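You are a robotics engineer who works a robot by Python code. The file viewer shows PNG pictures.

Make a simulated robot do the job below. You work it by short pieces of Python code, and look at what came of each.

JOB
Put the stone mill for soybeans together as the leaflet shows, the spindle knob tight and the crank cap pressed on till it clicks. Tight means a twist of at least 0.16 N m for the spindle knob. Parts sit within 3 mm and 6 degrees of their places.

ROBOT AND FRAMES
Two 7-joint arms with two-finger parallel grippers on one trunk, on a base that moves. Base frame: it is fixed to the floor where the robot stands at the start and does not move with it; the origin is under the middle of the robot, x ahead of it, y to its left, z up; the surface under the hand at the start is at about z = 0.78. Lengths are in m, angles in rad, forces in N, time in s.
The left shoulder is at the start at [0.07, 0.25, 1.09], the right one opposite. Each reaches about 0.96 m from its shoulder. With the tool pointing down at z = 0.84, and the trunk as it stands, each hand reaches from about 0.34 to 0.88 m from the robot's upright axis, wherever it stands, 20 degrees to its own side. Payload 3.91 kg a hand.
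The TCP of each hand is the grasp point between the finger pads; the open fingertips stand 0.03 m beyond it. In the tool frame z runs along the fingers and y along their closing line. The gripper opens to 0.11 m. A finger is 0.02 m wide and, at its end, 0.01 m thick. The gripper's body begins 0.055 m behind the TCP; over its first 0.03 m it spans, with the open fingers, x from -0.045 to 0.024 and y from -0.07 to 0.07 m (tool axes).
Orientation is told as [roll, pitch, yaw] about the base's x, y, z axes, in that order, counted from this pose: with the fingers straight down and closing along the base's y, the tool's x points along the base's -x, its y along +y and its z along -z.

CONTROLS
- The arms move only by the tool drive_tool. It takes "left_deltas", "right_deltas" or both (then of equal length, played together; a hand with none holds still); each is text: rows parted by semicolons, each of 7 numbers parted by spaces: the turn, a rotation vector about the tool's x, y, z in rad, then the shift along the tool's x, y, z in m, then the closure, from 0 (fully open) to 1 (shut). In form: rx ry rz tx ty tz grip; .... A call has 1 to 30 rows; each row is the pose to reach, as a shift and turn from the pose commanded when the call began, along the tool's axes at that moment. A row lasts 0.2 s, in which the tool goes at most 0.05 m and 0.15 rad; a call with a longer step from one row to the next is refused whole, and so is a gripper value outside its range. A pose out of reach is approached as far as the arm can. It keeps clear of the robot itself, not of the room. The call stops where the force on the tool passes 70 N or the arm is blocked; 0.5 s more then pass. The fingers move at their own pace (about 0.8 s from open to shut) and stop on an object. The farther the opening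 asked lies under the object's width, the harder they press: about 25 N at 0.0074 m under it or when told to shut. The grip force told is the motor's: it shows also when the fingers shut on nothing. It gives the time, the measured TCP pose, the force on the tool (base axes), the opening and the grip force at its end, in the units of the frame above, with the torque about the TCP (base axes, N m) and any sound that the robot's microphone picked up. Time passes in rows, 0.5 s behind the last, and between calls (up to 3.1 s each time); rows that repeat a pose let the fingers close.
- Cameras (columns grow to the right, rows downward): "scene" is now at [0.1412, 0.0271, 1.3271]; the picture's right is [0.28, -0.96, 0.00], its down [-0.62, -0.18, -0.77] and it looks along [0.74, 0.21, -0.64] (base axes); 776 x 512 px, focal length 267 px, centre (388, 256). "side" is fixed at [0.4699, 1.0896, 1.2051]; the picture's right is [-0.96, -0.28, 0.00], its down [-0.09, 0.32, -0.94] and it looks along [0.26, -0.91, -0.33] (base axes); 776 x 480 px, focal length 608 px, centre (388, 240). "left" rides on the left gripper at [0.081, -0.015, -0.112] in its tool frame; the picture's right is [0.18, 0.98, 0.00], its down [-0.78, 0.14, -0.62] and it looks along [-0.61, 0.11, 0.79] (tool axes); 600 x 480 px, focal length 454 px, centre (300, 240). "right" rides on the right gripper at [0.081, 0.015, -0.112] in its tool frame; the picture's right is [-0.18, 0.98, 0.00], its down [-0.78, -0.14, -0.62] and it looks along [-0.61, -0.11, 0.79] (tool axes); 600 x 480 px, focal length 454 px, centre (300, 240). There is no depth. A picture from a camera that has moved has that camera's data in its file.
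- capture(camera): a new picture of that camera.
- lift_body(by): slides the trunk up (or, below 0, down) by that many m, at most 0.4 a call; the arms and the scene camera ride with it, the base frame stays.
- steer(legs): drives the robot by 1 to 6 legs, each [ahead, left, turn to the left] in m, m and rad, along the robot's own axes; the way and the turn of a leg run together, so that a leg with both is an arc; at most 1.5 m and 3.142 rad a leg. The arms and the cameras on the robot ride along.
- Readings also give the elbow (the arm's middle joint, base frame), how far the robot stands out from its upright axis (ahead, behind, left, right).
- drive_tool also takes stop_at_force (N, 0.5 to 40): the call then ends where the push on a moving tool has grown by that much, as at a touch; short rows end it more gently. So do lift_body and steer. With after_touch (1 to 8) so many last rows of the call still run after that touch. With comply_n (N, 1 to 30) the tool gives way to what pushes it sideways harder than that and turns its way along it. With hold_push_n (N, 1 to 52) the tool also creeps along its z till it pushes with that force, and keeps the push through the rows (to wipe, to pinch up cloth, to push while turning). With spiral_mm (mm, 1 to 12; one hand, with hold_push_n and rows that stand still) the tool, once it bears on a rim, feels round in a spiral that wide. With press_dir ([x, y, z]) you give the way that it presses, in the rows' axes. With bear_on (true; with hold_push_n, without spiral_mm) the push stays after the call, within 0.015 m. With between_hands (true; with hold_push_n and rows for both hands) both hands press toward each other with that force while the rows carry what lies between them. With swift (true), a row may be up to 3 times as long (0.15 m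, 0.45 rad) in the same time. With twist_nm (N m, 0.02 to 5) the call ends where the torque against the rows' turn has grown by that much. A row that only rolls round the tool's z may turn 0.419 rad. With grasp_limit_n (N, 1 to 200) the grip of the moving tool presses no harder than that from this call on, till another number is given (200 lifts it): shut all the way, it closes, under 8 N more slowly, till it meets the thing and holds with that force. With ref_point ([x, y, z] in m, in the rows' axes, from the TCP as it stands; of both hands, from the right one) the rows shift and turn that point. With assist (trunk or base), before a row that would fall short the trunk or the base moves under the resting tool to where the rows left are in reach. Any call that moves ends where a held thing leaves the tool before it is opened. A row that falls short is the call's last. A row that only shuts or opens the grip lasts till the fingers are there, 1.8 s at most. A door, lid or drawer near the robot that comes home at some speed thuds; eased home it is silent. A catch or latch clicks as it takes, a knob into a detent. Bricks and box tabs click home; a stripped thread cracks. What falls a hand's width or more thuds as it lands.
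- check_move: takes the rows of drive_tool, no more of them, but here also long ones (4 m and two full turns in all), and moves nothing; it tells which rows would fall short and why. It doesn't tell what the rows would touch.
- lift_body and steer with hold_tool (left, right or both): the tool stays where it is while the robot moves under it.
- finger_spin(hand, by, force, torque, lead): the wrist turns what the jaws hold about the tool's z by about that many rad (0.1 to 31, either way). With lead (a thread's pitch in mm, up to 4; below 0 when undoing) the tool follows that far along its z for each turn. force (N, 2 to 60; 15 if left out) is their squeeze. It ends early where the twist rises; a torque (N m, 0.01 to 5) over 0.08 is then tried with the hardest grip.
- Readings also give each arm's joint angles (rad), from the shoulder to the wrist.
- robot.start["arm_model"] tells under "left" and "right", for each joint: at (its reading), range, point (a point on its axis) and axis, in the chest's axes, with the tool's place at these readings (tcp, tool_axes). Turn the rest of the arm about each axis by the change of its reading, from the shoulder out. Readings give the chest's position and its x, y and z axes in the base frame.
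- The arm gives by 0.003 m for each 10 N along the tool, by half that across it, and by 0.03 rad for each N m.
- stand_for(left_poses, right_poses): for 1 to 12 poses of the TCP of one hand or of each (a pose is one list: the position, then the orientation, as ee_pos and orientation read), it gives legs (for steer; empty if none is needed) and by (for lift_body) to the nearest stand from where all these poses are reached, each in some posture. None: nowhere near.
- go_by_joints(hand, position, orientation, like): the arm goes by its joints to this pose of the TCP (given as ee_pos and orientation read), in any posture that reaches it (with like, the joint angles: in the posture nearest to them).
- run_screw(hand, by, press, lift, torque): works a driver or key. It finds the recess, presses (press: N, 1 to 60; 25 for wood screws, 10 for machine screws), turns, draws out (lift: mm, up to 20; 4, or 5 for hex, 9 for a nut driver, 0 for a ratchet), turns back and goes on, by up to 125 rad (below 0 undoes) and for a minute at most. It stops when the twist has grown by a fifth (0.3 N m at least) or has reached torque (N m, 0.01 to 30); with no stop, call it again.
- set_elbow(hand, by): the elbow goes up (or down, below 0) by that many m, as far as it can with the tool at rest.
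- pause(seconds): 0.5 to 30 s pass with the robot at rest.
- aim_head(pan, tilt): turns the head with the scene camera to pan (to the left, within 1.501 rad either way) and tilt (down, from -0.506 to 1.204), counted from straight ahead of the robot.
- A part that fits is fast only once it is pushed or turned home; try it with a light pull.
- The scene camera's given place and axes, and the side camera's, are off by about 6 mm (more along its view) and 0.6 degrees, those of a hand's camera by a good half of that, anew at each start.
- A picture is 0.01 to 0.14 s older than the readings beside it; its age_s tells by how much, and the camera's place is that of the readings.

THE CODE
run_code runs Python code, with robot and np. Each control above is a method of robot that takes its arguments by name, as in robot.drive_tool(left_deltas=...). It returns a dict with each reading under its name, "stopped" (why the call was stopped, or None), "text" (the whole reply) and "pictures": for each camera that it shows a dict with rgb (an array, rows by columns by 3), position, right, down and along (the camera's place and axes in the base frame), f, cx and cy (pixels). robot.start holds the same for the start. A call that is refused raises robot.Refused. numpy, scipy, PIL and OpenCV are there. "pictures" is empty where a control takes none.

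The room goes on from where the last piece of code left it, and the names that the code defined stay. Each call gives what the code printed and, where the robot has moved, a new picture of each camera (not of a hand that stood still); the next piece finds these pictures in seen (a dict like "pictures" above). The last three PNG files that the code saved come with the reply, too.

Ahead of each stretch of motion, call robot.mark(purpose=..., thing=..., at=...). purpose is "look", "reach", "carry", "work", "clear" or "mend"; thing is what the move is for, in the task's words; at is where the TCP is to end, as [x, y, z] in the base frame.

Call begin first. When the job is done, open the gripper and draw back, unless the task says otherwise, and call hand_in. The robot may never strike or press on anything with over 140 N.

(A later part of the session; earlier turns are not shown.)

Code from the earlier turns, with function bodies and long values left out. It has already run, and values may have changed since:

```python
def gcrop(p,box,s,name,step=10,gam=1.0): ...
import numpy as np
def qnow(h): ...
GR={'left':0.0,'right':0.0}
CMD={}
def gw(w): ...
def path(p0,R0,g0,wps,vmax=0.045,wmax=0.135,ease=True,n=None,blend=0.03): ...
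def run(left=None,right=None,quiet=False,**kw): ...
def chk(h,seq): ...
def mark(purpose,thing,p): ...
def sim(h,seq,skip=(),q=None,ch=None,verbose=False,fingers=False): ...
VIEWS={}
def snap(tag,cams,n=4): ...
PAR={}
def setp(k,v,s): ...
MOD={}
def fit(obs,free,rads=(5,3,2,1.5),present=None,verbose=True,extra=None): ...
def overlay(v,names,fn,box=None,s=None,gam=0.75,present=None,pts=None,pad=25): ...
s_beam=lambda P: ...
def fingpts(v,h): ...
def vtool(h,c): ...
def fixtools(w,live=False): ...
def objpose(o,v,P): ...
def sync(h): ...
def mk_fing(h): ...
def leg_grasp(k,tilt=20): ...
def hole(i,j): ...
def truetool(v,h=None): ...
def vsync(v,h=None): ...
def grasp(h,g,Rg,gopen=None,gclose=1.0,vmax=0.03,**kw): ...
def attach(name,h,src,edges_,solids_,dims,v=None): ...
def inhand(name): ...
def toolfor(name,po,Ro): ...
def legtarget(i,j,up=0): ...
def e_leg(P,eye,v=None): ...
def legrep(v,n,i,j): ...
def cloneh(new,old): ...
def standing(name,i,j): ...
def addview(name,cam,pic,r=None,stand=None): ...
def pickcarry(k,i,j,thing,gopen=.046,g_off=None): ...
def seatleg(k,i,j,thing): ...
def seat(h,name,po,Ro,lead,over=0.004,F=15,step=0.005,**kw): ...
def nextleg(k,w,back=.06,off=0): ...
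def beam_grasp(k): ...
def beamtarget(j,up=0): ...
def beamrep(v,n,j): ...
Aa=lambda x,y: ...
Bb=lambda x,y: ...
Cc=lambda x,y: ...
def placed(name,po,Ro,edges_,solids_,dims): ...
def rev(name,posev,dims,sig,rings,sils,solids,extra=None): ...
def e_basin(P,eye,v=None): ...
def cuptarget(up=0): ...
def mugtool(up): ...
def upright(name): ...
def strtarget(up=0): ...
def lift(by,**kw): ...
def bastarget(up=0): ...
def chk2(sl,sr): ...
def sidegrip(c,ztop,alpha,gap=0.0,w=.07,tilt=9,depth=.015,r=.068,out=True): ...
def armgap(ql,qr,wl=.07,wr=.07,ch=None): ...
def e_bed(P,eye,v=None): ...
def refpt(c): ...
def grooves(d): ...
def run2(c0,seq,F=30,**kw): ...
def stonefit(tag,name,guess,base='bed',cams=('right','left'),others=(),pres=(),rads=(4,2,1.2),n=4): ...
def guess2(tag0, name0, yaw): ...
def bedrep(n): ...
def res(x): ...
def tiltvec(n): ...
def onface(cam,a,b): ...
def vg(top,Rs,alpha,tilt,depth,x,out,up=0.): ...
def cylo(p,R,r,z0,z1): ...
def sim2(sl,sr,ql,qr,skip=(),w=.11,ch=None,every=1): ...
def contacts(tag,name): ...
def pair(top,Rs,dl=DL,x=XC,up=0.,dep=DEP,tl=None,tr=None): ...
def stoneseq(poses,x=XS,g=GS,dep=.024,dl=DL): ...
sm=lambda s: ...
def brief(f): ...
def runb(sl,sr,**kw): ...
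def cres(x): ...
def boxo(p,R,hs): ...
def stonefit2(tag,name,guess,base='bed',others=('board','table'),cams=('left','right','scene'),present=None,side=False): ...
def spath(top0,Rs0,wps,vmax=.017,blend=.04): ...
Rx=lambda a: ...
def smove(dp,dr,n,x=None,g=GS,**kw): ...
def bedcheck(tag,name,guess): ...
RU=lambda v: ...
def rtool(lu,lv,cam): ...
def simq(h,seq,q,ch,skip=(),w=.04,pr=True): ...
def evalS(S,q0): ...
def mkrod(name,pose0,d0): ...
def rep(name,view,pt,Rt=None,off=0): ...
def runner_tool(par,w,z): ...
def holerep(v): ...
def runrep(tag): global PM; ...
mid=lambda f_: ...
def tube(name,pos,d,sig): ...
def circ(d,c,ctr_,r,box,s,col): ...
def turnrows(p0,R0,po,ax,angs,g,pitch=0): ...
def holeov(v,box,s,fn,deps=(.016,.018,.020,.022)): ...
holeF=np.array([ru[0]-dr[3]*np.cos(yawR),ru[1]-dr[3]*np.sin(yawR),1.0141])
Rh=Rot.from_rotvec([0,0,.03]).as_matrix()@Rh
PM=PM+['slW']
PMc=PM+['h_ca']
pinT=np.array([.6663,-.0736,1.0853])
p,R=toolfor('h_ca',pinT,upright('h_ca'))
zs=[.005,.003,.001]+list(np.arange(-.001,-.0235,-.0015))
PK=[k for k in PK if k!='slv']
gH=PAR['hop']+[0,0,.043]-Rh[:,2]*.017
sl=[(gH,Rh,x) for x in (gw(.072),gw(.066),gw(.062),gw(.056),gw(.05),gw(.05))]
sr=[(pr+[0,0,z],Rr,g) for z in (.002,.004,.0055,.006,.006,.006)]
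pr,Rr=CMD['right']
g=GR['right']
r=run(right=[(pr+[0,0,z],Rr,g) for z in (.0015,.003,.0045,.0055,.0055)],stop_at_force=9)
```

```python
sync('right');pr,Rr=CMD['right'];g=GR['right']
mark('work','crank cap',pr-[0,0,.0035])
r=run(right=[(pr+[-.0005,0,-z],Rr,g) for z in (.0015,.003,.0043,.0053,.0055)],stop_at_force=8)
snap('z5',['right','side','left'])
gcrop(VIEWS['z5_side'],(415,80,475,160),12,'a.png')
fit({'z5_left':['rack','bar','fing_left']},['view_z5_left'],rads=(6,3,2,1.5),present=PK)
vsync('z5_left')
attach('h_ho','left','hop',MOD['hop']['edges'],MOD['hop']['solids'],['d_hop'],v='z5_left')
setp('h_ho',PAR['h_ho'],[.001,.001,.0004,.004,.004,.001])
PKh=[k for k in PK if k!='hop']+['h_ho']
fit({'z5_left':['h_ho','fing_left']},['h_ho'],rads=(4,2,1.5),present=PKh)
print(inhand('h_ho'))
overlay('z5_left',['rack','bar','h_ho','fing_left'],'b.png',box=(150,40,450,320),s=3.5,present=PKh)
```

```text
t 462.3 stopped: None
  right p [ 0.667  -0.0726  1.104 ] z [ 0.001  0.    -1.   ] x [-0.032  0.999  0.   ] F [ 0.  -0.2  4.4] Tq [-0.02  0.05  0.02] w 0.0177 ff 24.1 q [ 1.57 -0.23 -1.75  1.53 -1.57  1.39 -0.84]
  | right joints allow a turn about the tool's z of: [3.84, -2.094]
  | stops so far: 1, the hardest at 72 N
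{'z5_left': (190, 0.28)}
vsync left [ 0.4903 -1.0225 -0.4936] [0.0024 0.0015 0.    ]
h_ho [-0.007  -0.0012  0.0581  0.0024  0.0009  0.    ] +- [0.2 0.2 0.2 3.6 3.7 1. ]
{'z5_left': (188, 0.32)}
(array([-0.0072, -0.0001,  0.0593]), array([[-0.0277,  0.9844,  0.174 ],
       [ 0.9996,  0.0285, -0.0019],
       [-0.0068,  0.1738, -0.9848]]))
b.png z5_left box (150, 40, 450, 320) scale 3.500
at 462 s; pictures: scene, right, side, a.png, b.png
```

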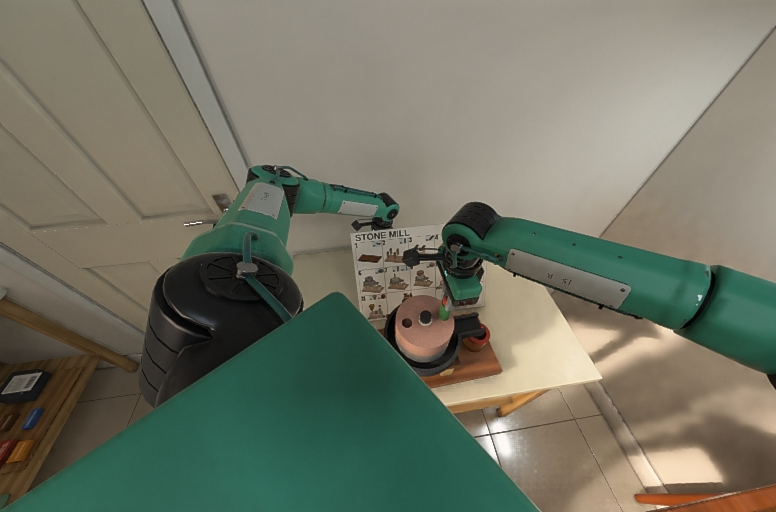

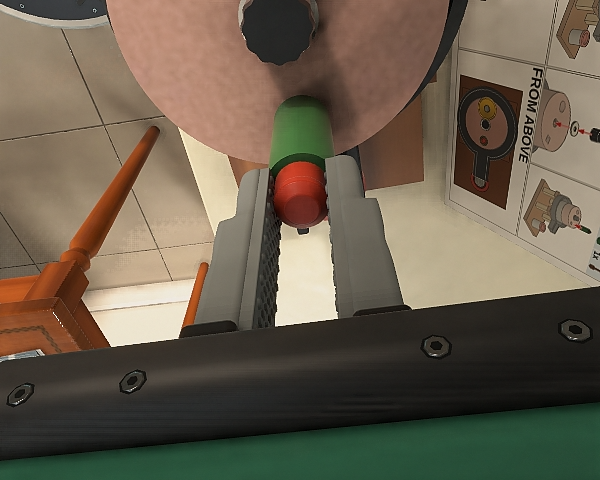

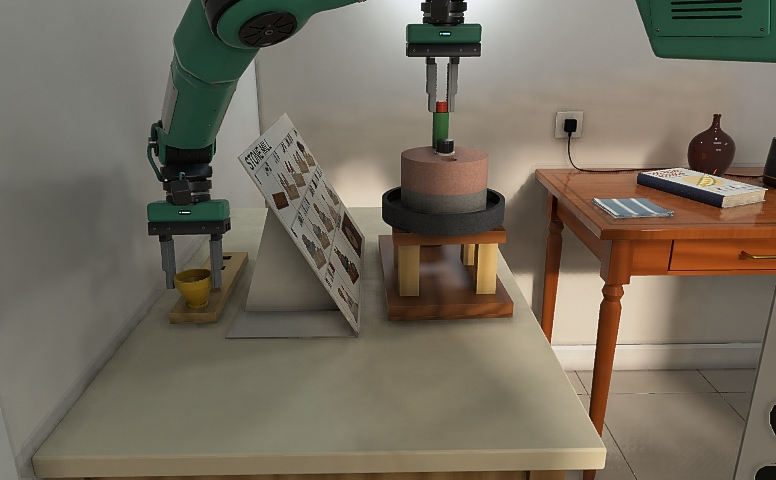

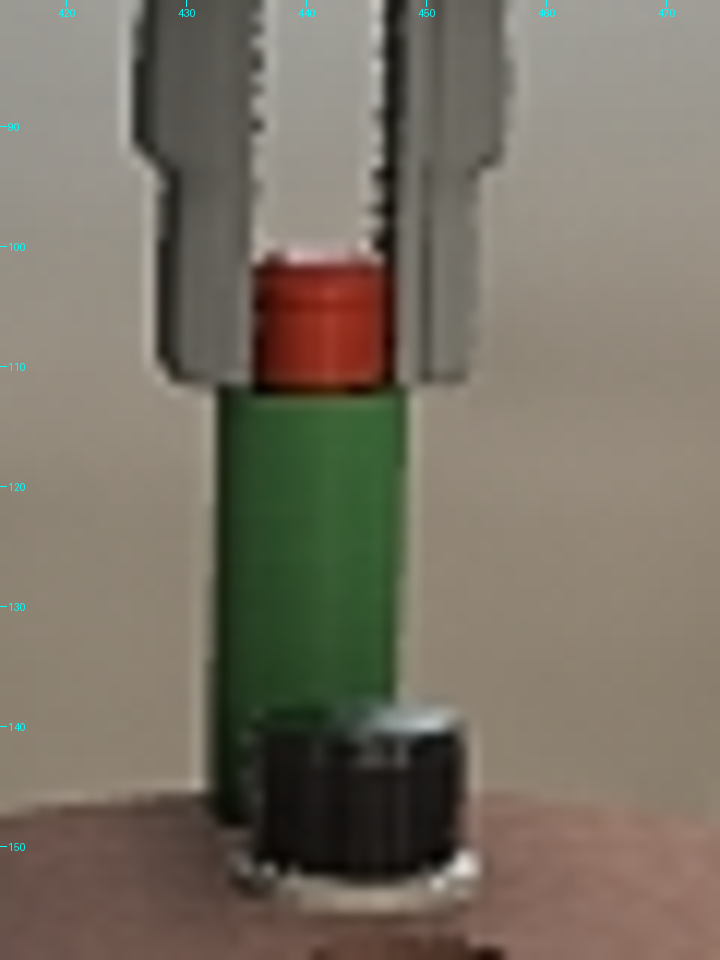

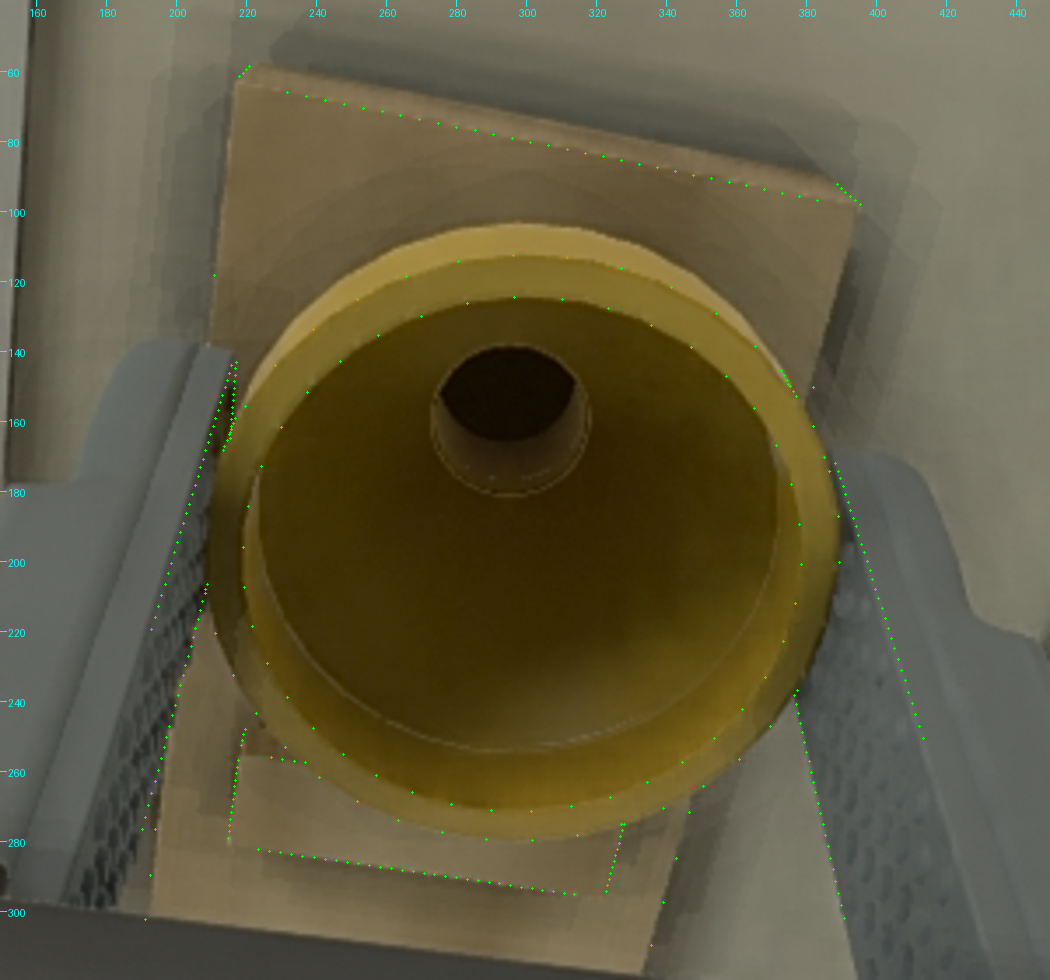

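```python
sync('right');pr,Rr=CMD['right']
pl,Rl=CMD['left'];g=GR['left']
RoH=upright('h_ho')
pH,RH=toolfor('h_ho',holeF+[0,0,.023],RoH)
s0=[(pl+[0,0,z],Rl,g) for z in (.002,.007,.015,.028)]
sl=s0+path(s0[-1][0],Rl,g,[(np.array([1.048,.047,1.17]),Rl,g),(np.array([.87,.025,1.175]),RH,g),(pH+[.025,0,.035],RH,g),(pH,RH,g)],blend=.045,vmax=.042)
restR=np.array([.58,-.33,1.16])
t0=[(pr+[0,0,.002],Rr,gw(.02)),(pr+[0,0,.003],Rr,gw(.032)),(pr+[0,0,.004],Rr,gw(.04))]
sr=t0+path(t0[-1][0],Rr,gw(.04),[(pr+[0,0,.055],Rr,gw(.05)),(restR,Rr,gw(.07))],blend=.03)
print(len(sl),len(sr),pH)
sr+=[sr[-1]]*(len(sl)-len(sr))
sim2(sl,sr,qnow('left'),qnow('right'),skip=('cap','pin','sleeve','hopper'),w=.06)
t=chk2(sl,sr)
for s in sr[:7]: print((s[0]-pr)*1000)
for s in sl[-5:]: print((s[0]-pH)*1000)
```

```text
23 13 [0.6612 0.0129 1.0968]
L (0.0227, 'stand', 'fing', 0) R (0.0612, 'spM', 'fing', 0) gap (0.161, 'wrist', 'cam', 22) ik 0.0002 [ 1.19  1.11 -1.44  2.43  1.42 -1.69  0.77] [ 1.64  0.28 -1.7   1.58 -1.5   1.46 -1.3 ]
check2: every row is in reach
[0. 0. 2.]
[0. 0. 3.]
[0. 0. 4.]
[ 0.      0.     17.1915]
[-1.3797 -4.1361 40.8249]
[ -9.5399 -28.5987  55.079 ]
[-22.1893 -66.5188  55.1838]
[103.4827   5.1771  53.4594]
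[64.0736  2.6053 43.7   ]
[28.9979  0.7451 27.441 ]
[ 7.8371  0.     10.9719]
[0. 0. 0.]
at 462 s; pictures: scene, side
```

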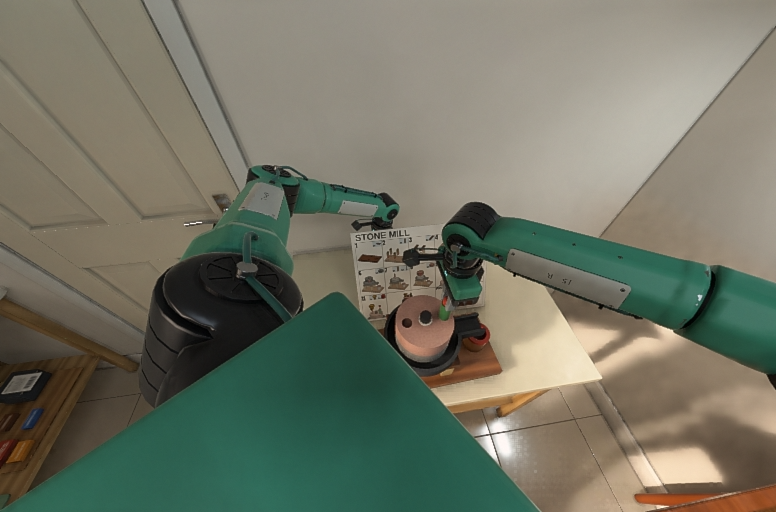

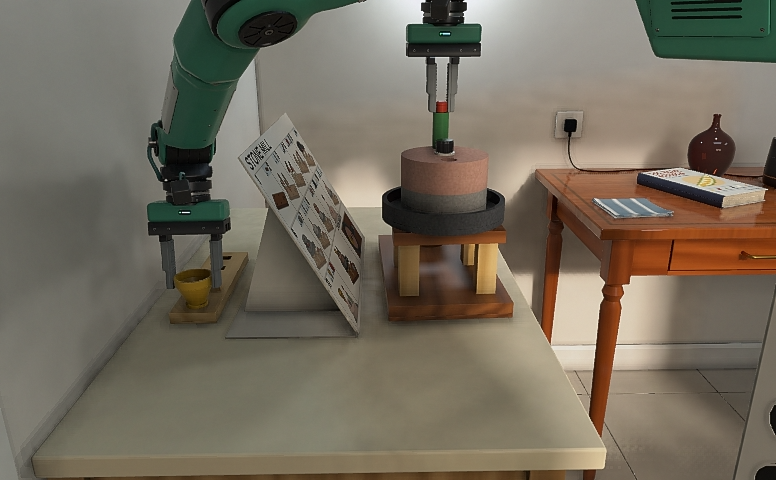

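```python
sr[0]=(pr+[0,0,.001],Rr,gw(.024));sr[1]=(pr+[0,0,.0018],Rr,gw(.034));sr[2]=(pr+[0,0,.002],Rr,gw(.04))
mark('carry','hopper',pH)
r=run(left=sl+[sl[-1]],right=sr+[sr[-1]])
snap('z6',['left','side','scene','right'])
setp('caW',[.6662,-.0732,1.0728],[.001,.001,.001]);MOD['caW']=dict(MOD['cap'],pose='caW');PM=PM+['caW']
PMh=PM+['h_ho']
fit({'z6_left':['ruW','fing_left','bas2','board','slW']},['view_z6_left'],rads=(8,5,3,2,1.5),present=PMh)
print(PAR['view_z6_left'])
rep('h_ho','z6_left',holeF)
overlay('z6_left',['ruW','h_ho','slW','knW','fing_left','bas2'],'a.png',box=(90,0,510,340),s=3,present=PMh)
overlay('z6_side',['h_ho','ruW','slW','caW','fing_left'],'b.png',box=(410,90,490,170),s=12,present=PMh)
```

```text
t 467.3 stopped: None
  left p [0.6603 0.0151 1.0965] z [-0.007  0.175 -0.985] x [-0.03   0.984  0.175] F [-1.  -0.8 -0.5] Tq [-0.01 -0.06  0.  ] w 0.0572 ff 24.7 q [ 1.18  1.12 -1.44  2.45  1.42 -1.69  0.78]
  right p [ 0.5831 -0.3302  1.1581] z [ 0.002 -0.002 -1.   ] x [-0.034  0.999 -0.002] F [-0.4  0.7 -0.1] Tq [ 0.02 -0.01  0.01] w 0.07 ff 0.0 q [ 1.65  0.27 -1.7   1.58 -1.5   1.45 -1.3 ]
  | left joints allow a turn about the tool's z of: [3.665, -2.269]
  | right joints allow a turn about the tool's z of: [4.363, -1.571]
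  | stops so far: 1, the hardest at 72 N
{'z6_left': (308, 0.26)}
[ 0.0001 -0.0006  0.0001  0.0009 -0.0007 -0.0012]
h_ho off mm [-0.8974  1.869  22.6814] rot deg [ 0.1583  0.1594 -0.    ]
a.png z6_left box (90, 0, 510, 340) scale 3.000
b.png z6_side box (410, 90, 490, 170) scale 12.000
at 467 s; pictures: scene, right, left, side, a.png, b.png
```

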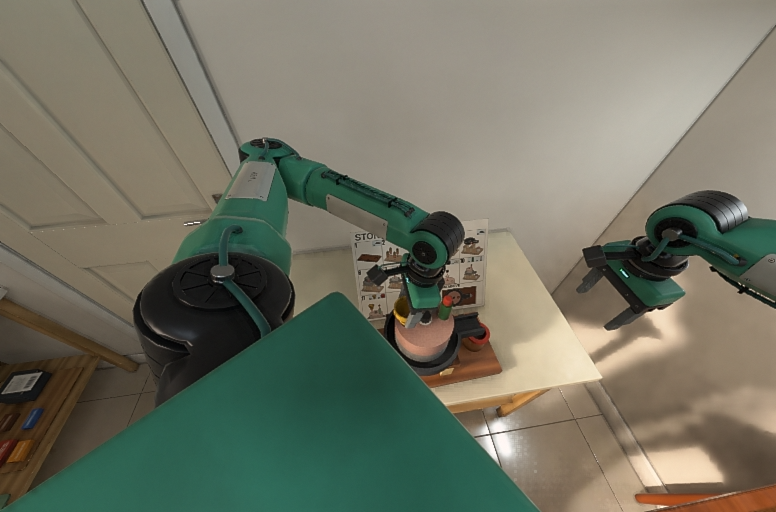

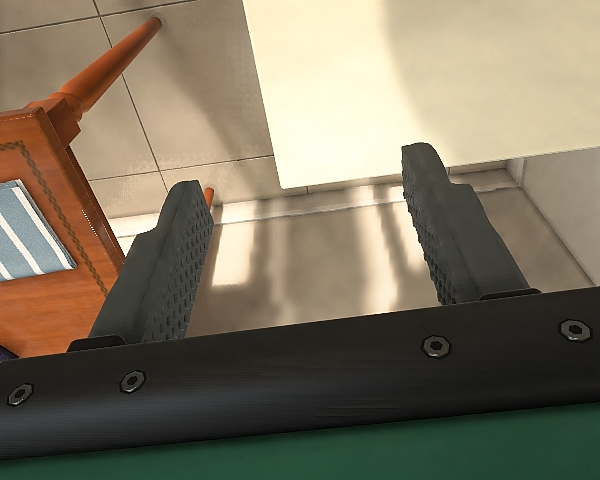

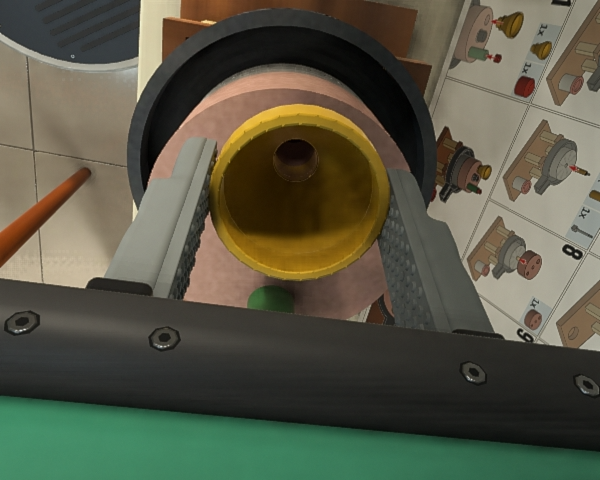

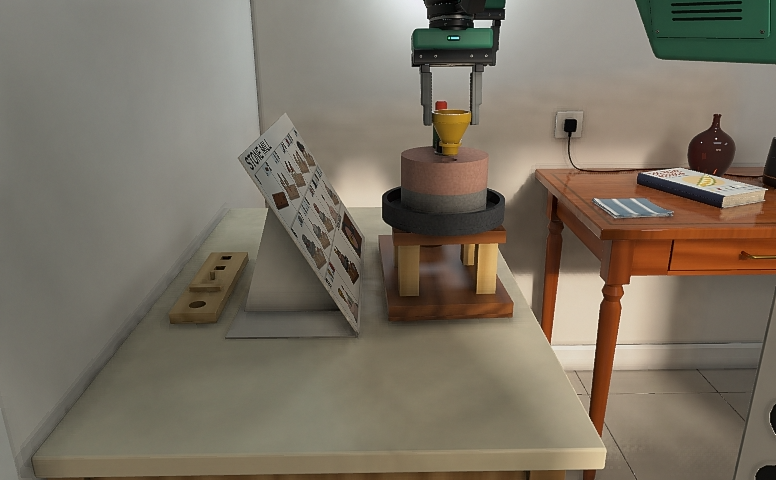

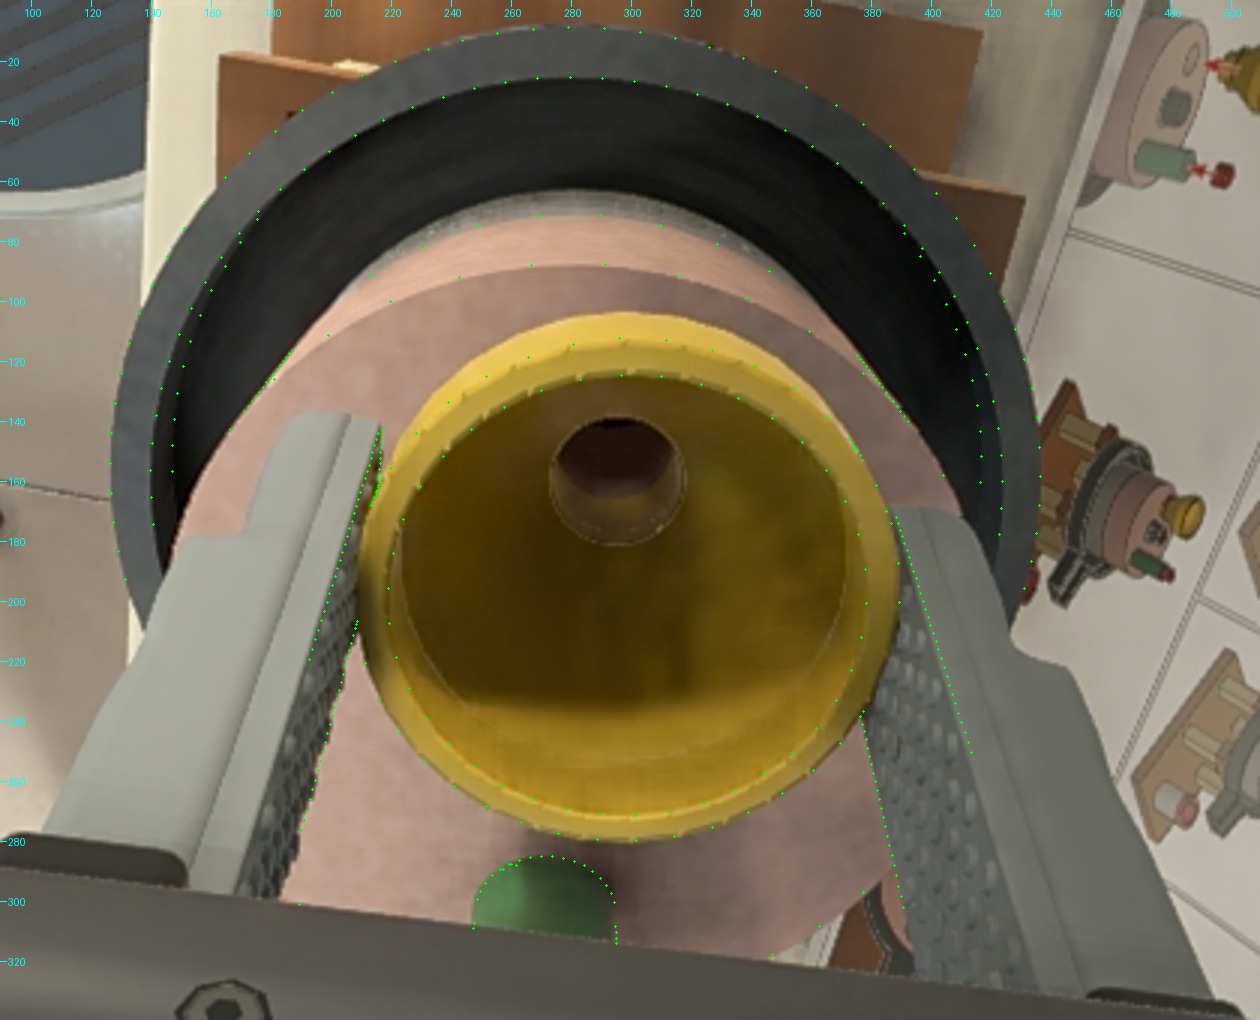

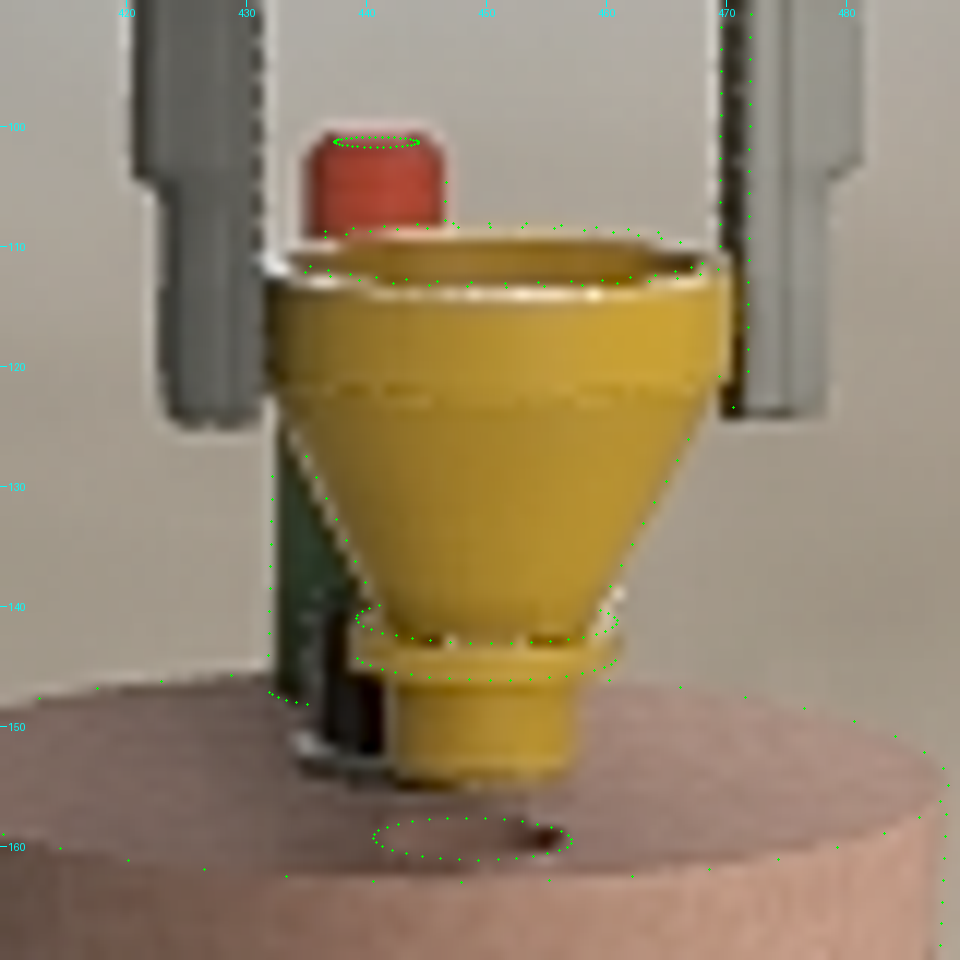

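```python
vsync('z6_left')
p,R=toolfor('h_ho',holeF,upright('h_ho'));g=GR['left']
zs=[.020,.018,.016,.014,.012,.009,.006,.003,.001,-.001,-.003,-.0045]
mark('carry','hopper',p)
r=run(left=[(p+[0,0,z],R,g) for z in zs],stop_at_force=5)
snap('z7',['left','side'])
fit({'z7_left':['ruW','fing_left','bas2','board','slW']},['view_z7_left'],rads=(8,5,3,2,1.5),present=PMh)
rep('h_ho','z7_left',holeF)
overlay('z7_left',['ruW','h_ho','slW','knW','fing_left','bas2'],'a.png',box=(90,0,510,340),s=3,present=PMh)
gcrop(VIEWS['z7_side'],(410,90,490,170),12,'b.png')
```

```text
vsync left [-0.7324  1.7041 -0.3287] [ 0.0028  0.0028 -0.0003]
t 470.1 stopped: stopped in row 12 (left hand): the force on the tool changed by as much as was asked; the commanded pose now lies on the row's line, as far along as the tool got
  left p [0.6618 0.0139 1.0738] z [-0.002  0.167 -0.986] x [-0.031  0.985  0.167] F [0.4 1.2 0.4] Tq [ 0.   -0.02  0.03] w 0.0572 ff 24.1 q [ 1.14  1.12 -1.46  2.43  1.35 -1.66  0.77]
  | left joints allow a turn about the tool's z of: [3.665, -2.269]
  | stops so far: 1, the hardest at 72 N
  | stopped in row 12 (left hand): the force on the tool changed by as much as was asked; the commanded pose now lies on the row's line, as far along as the tool got
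{'z7_left': (293, 0.26)}
h_ho off mm [ 0.0894 -0.7458  0.1589] rot deg [-0.3588 -0.1569  0.    ]
a.png z7_left box (90, 0, 510, 340) scale 3.000
at 470 s; pictures: scene, left, side, a.png, b.png
```

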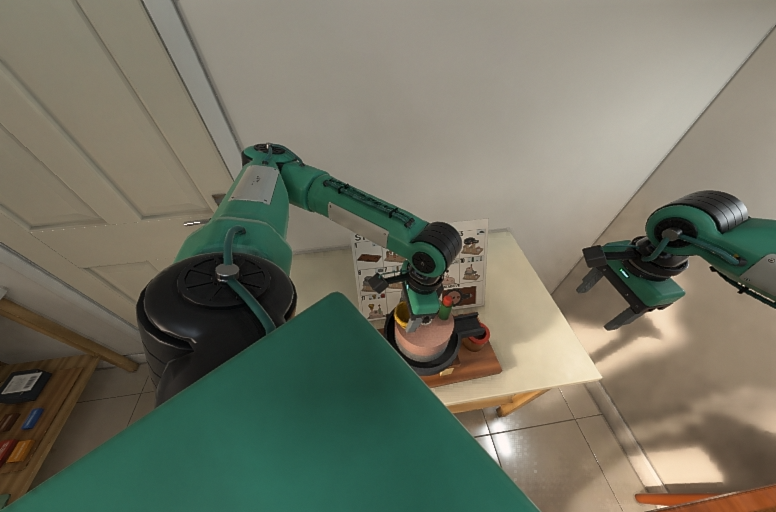

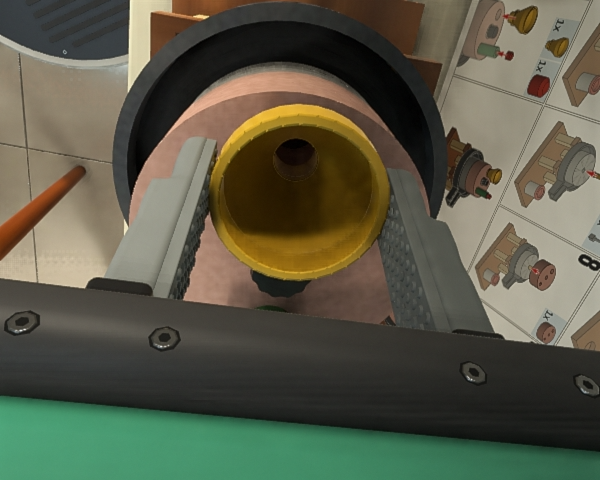

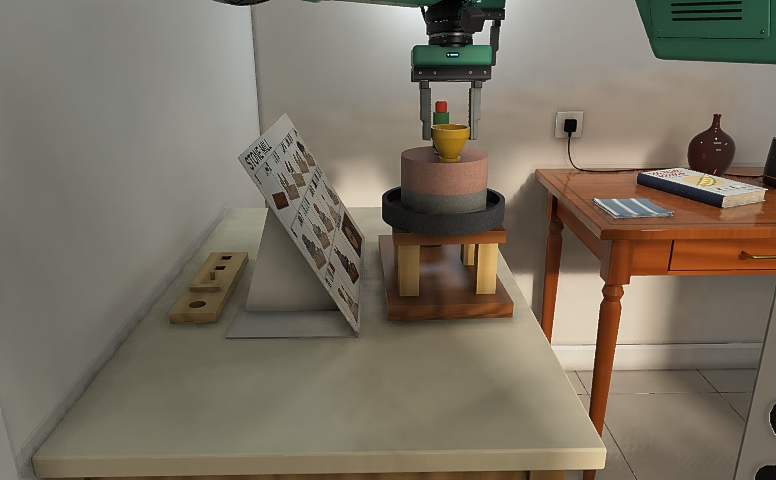

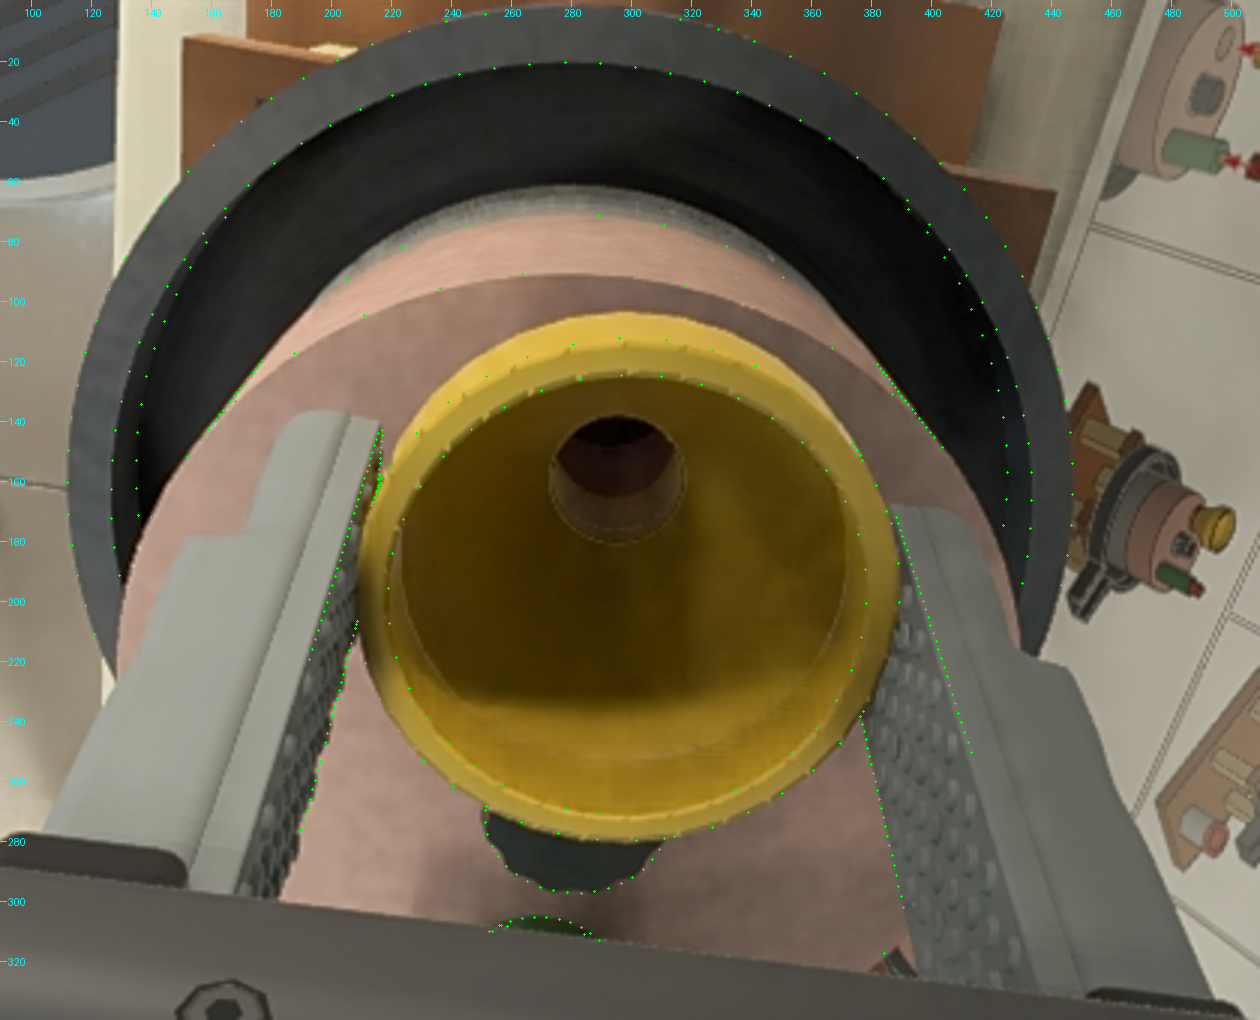

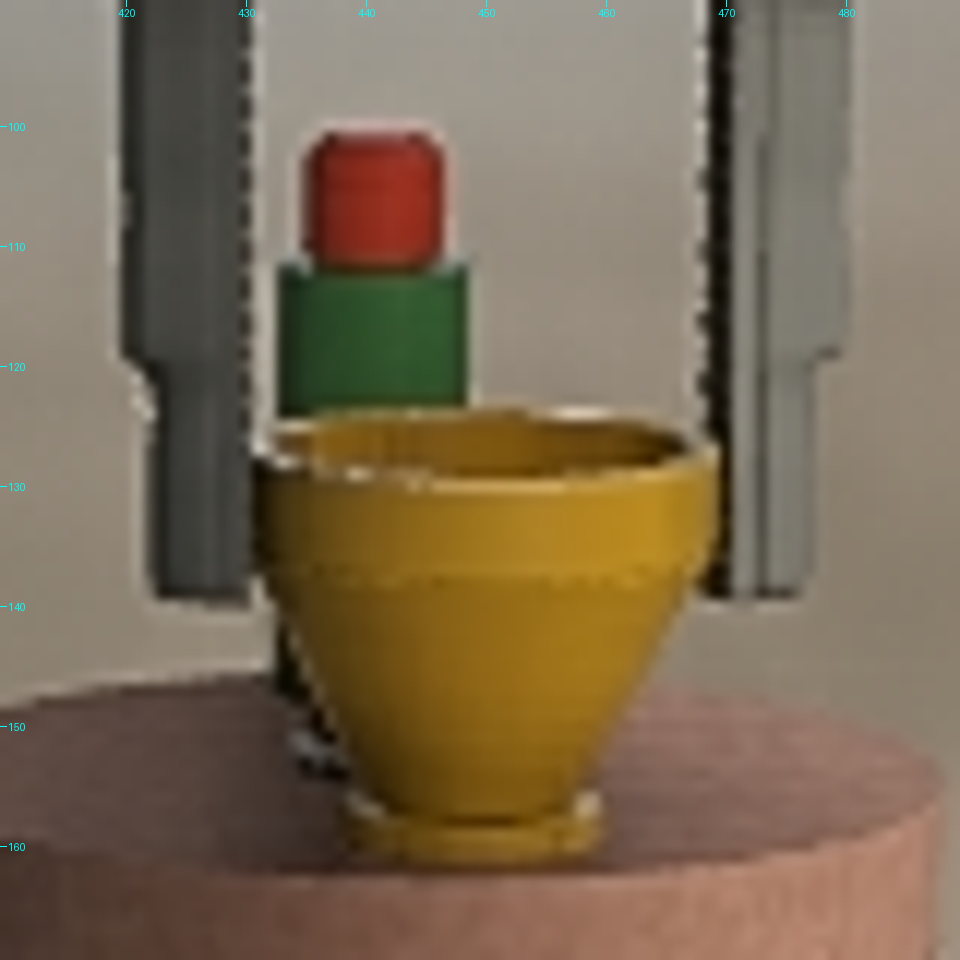

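```python
vsync('z7_left');pl,Rl=CMD['left']
restL=np.array([.80,.10,1.22])
s0=[(pl,Rl,gw(.064)),(pl,Rl,gw(.076)),(pl+[0,0,.002],Rl,gw(.084))]
Re=rtool(0,-4,1)
sl=s0+path(s0[-1][0],Rl,gw(.084),[(pl+[.0,0,.06],Rl,gw(.088)),(np.array([.76,.04,1.19]),Rl,gw(.09)),(restL,Re,gw(.09))],blend=.03)
for s in sl[:8]: print((s[0]-pl)*1000)
sim('left',sl,skip=('hopper',),fingers=True);t=chk('left',sl)
assert t is None or 'every row' in str(t)
mark('clear','hopper',restL)
r=run(left=sl)
snap('fin',['left','side','scene','right'],n=8)
```

```text
[0. 0. 0.]
[0. 0. 0.]
[0. 0. 2.]
[ 0.     -0.     15.7779]
[ 2.4166  0.6722 43.5157]
[23.0131  6.4012 72.5848]
[57.9217 16.1112 92.8416]
[ 91.3153  28.9794 112.3119]
sim left rows 11 worst (0.0284, 'runM', 'fing', 0) ikerr 0.0000 q [ 1.38  1.64 -1.23  2.36  1.7  -1.74  0.15]
check left : every row is in reach
t 473.8 stopped: None
  left p [0.7993 0.1016 1.2202] z [ 0.002  0.073 -0.997] x [-0.001  0.997  0.073] F [-0.2  0.1 -0.6] Tq [0.02 0.01 0.04] w 0.0902 ff 0.0 q [ 1.34  1.65 -1.18  2.37  1.7  -1.74  0.15]
  | left joints allow a turn about the tool's z of: [3.142, -2.793]
  | stops so far: 1, the hardest at 72 N
at 474 s; pictures: scene, left, side
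```

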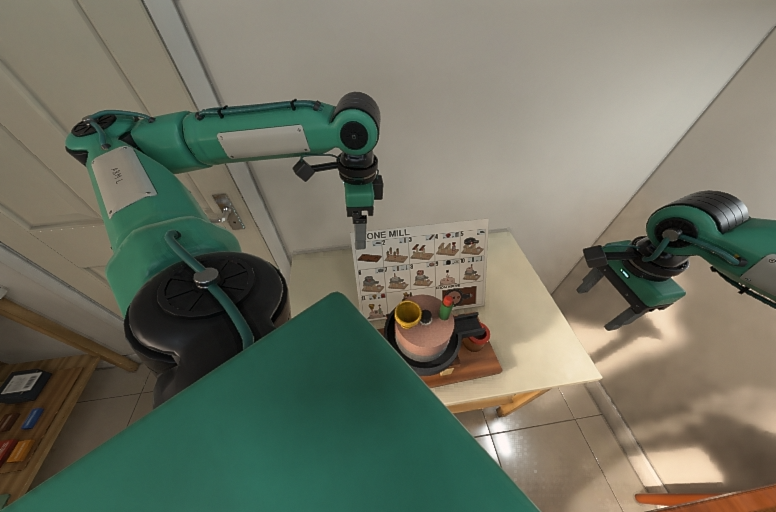

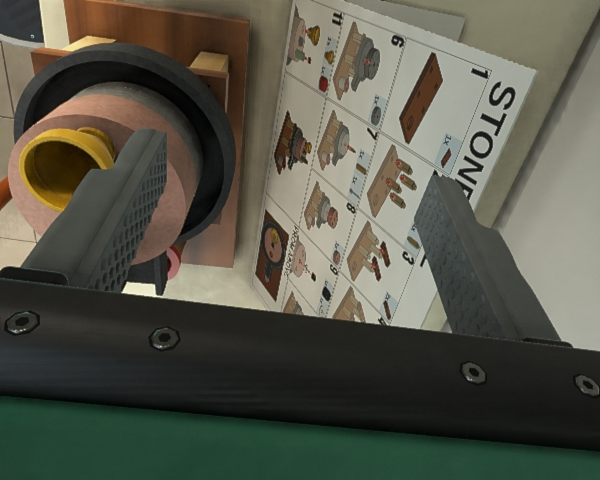

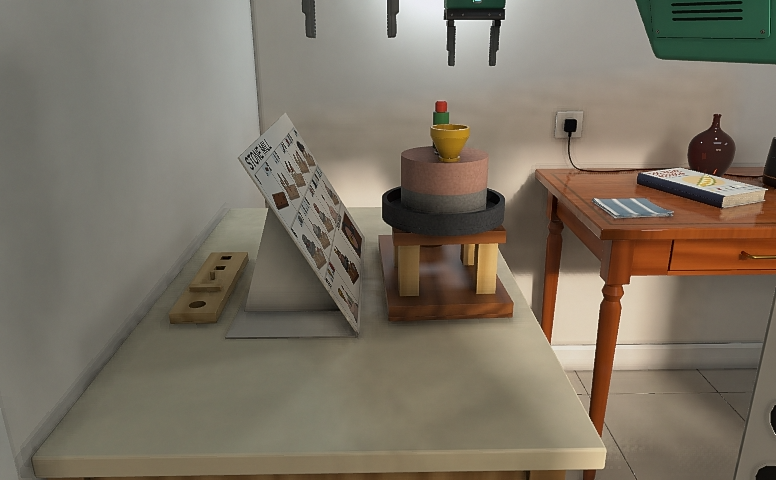

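```python
setp('hoW',holeF,[.001,.001,.001]);MOD['hoW']=dict(MOD['hop'],pose='hoW');PM=PM+['hoW']
print(PAR['cup7'],PAR['bas2'],PAR['bedW'],PAR['board'])
allp=['ruW','bedW','bas2','board','hoW','slW','caW','knW','sFR','sNR','sNL','sFL','pbR','pbL']
overlay('fin_side',allp,'a.png',box=(365,90,525,330),s=4.5,present=PM)
gcrop(VIEWS['fin_scene'],(375,280,515,395),9,'b.png',gam=.7)
overlay('fin_scene',allp+['cup7'],'c.png',box=(375,280,515,395),s=9,present=PM+['cup7'])
```

```text
[ 0.6712 -0.1985  0.7904] [ 0.6643 -0.0281  0.9124 -1.5201  0.0031  0.0032] [ 0.6637 -0.0275  0.9264  0.0671  0.001   0.0007] [ 0.6639 -0.0274  0.8069  0.0462]
a.png fin_side box (365, 90, 525, 330) scale 4.500
c.png fin_scene box (375, 280, 515, 395) scale 9.000
at 474 s; pictures: a.png, b.png, c.png
```

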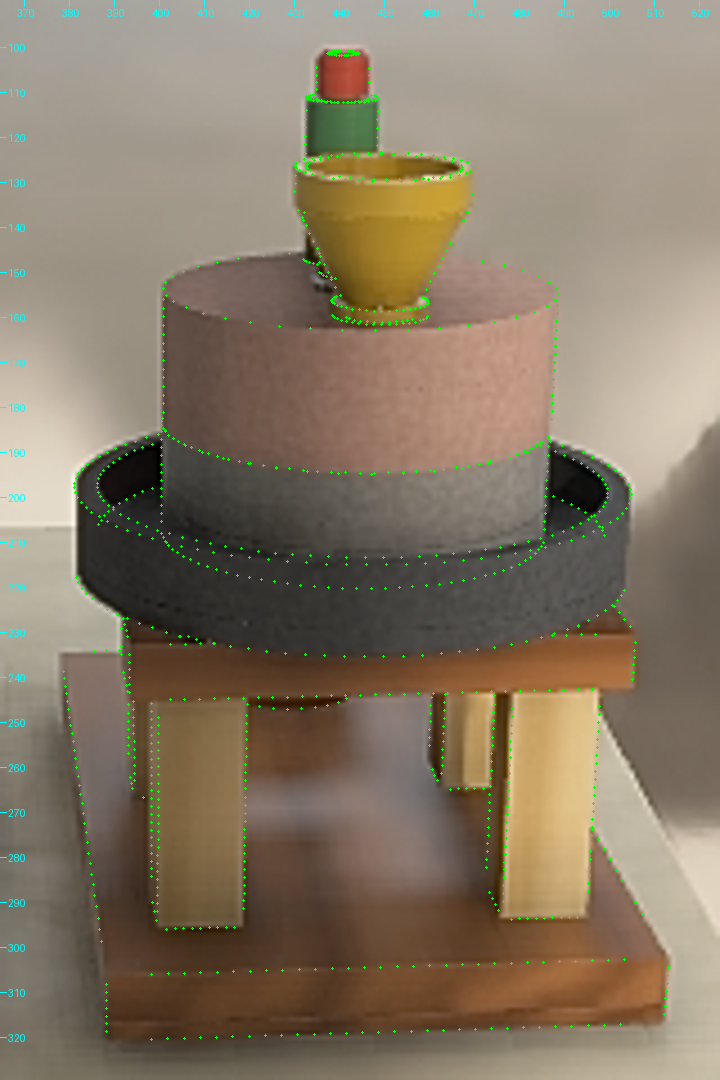

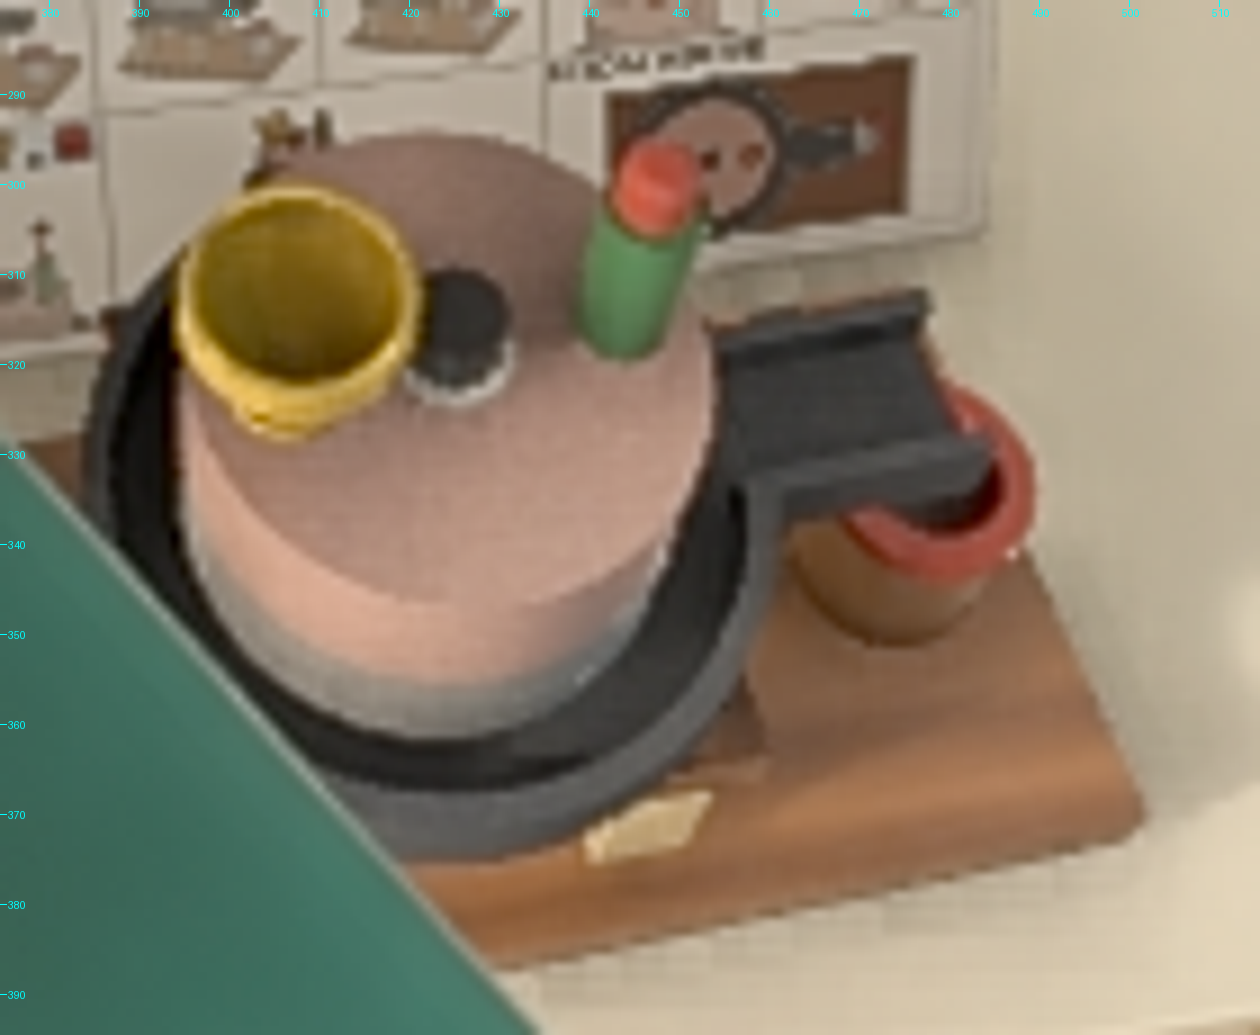

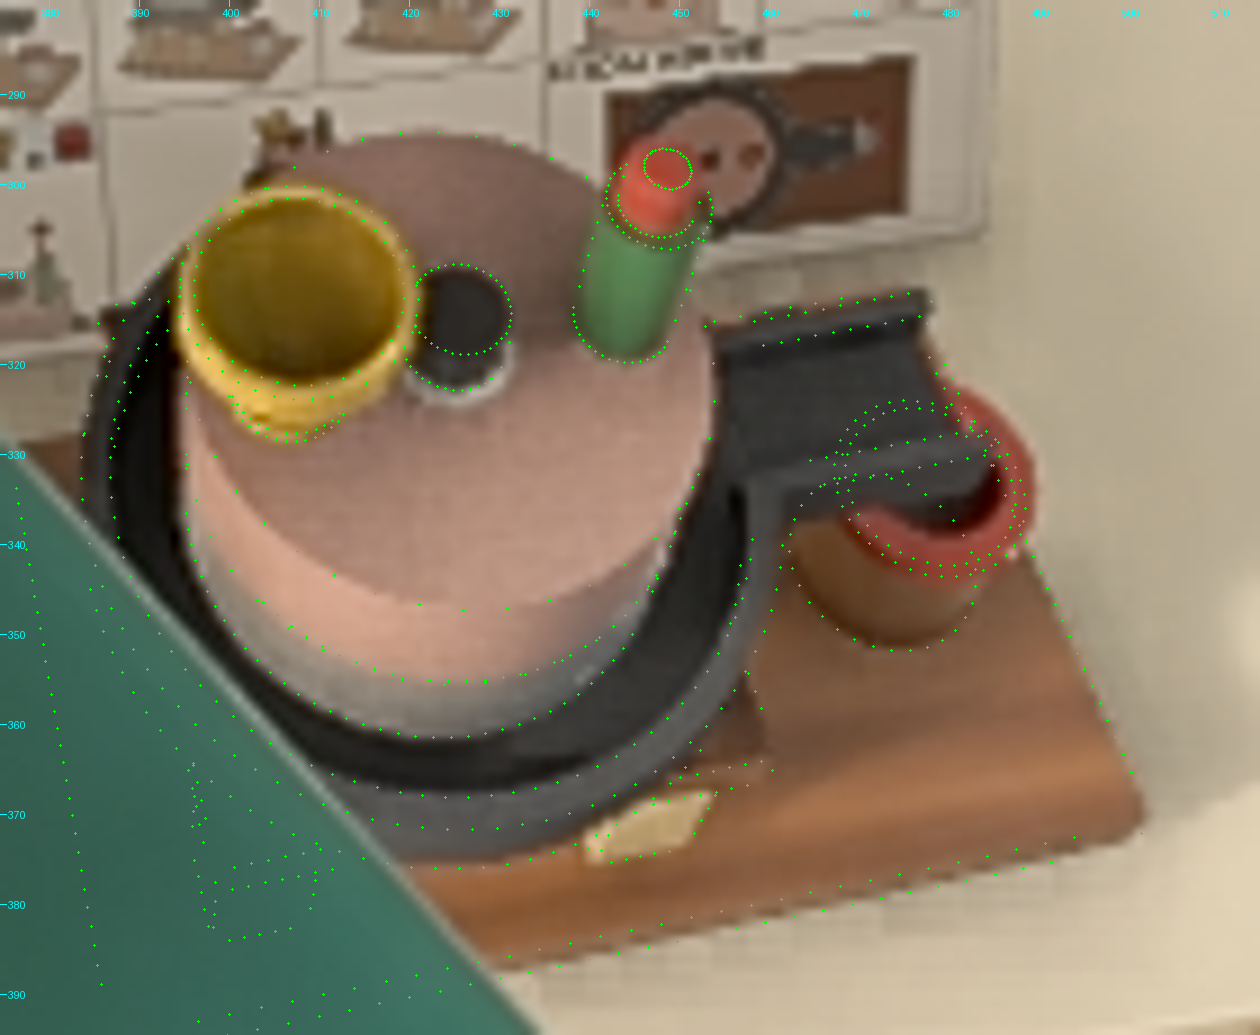

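Request:
hand_in()

```text
Handed in.
```

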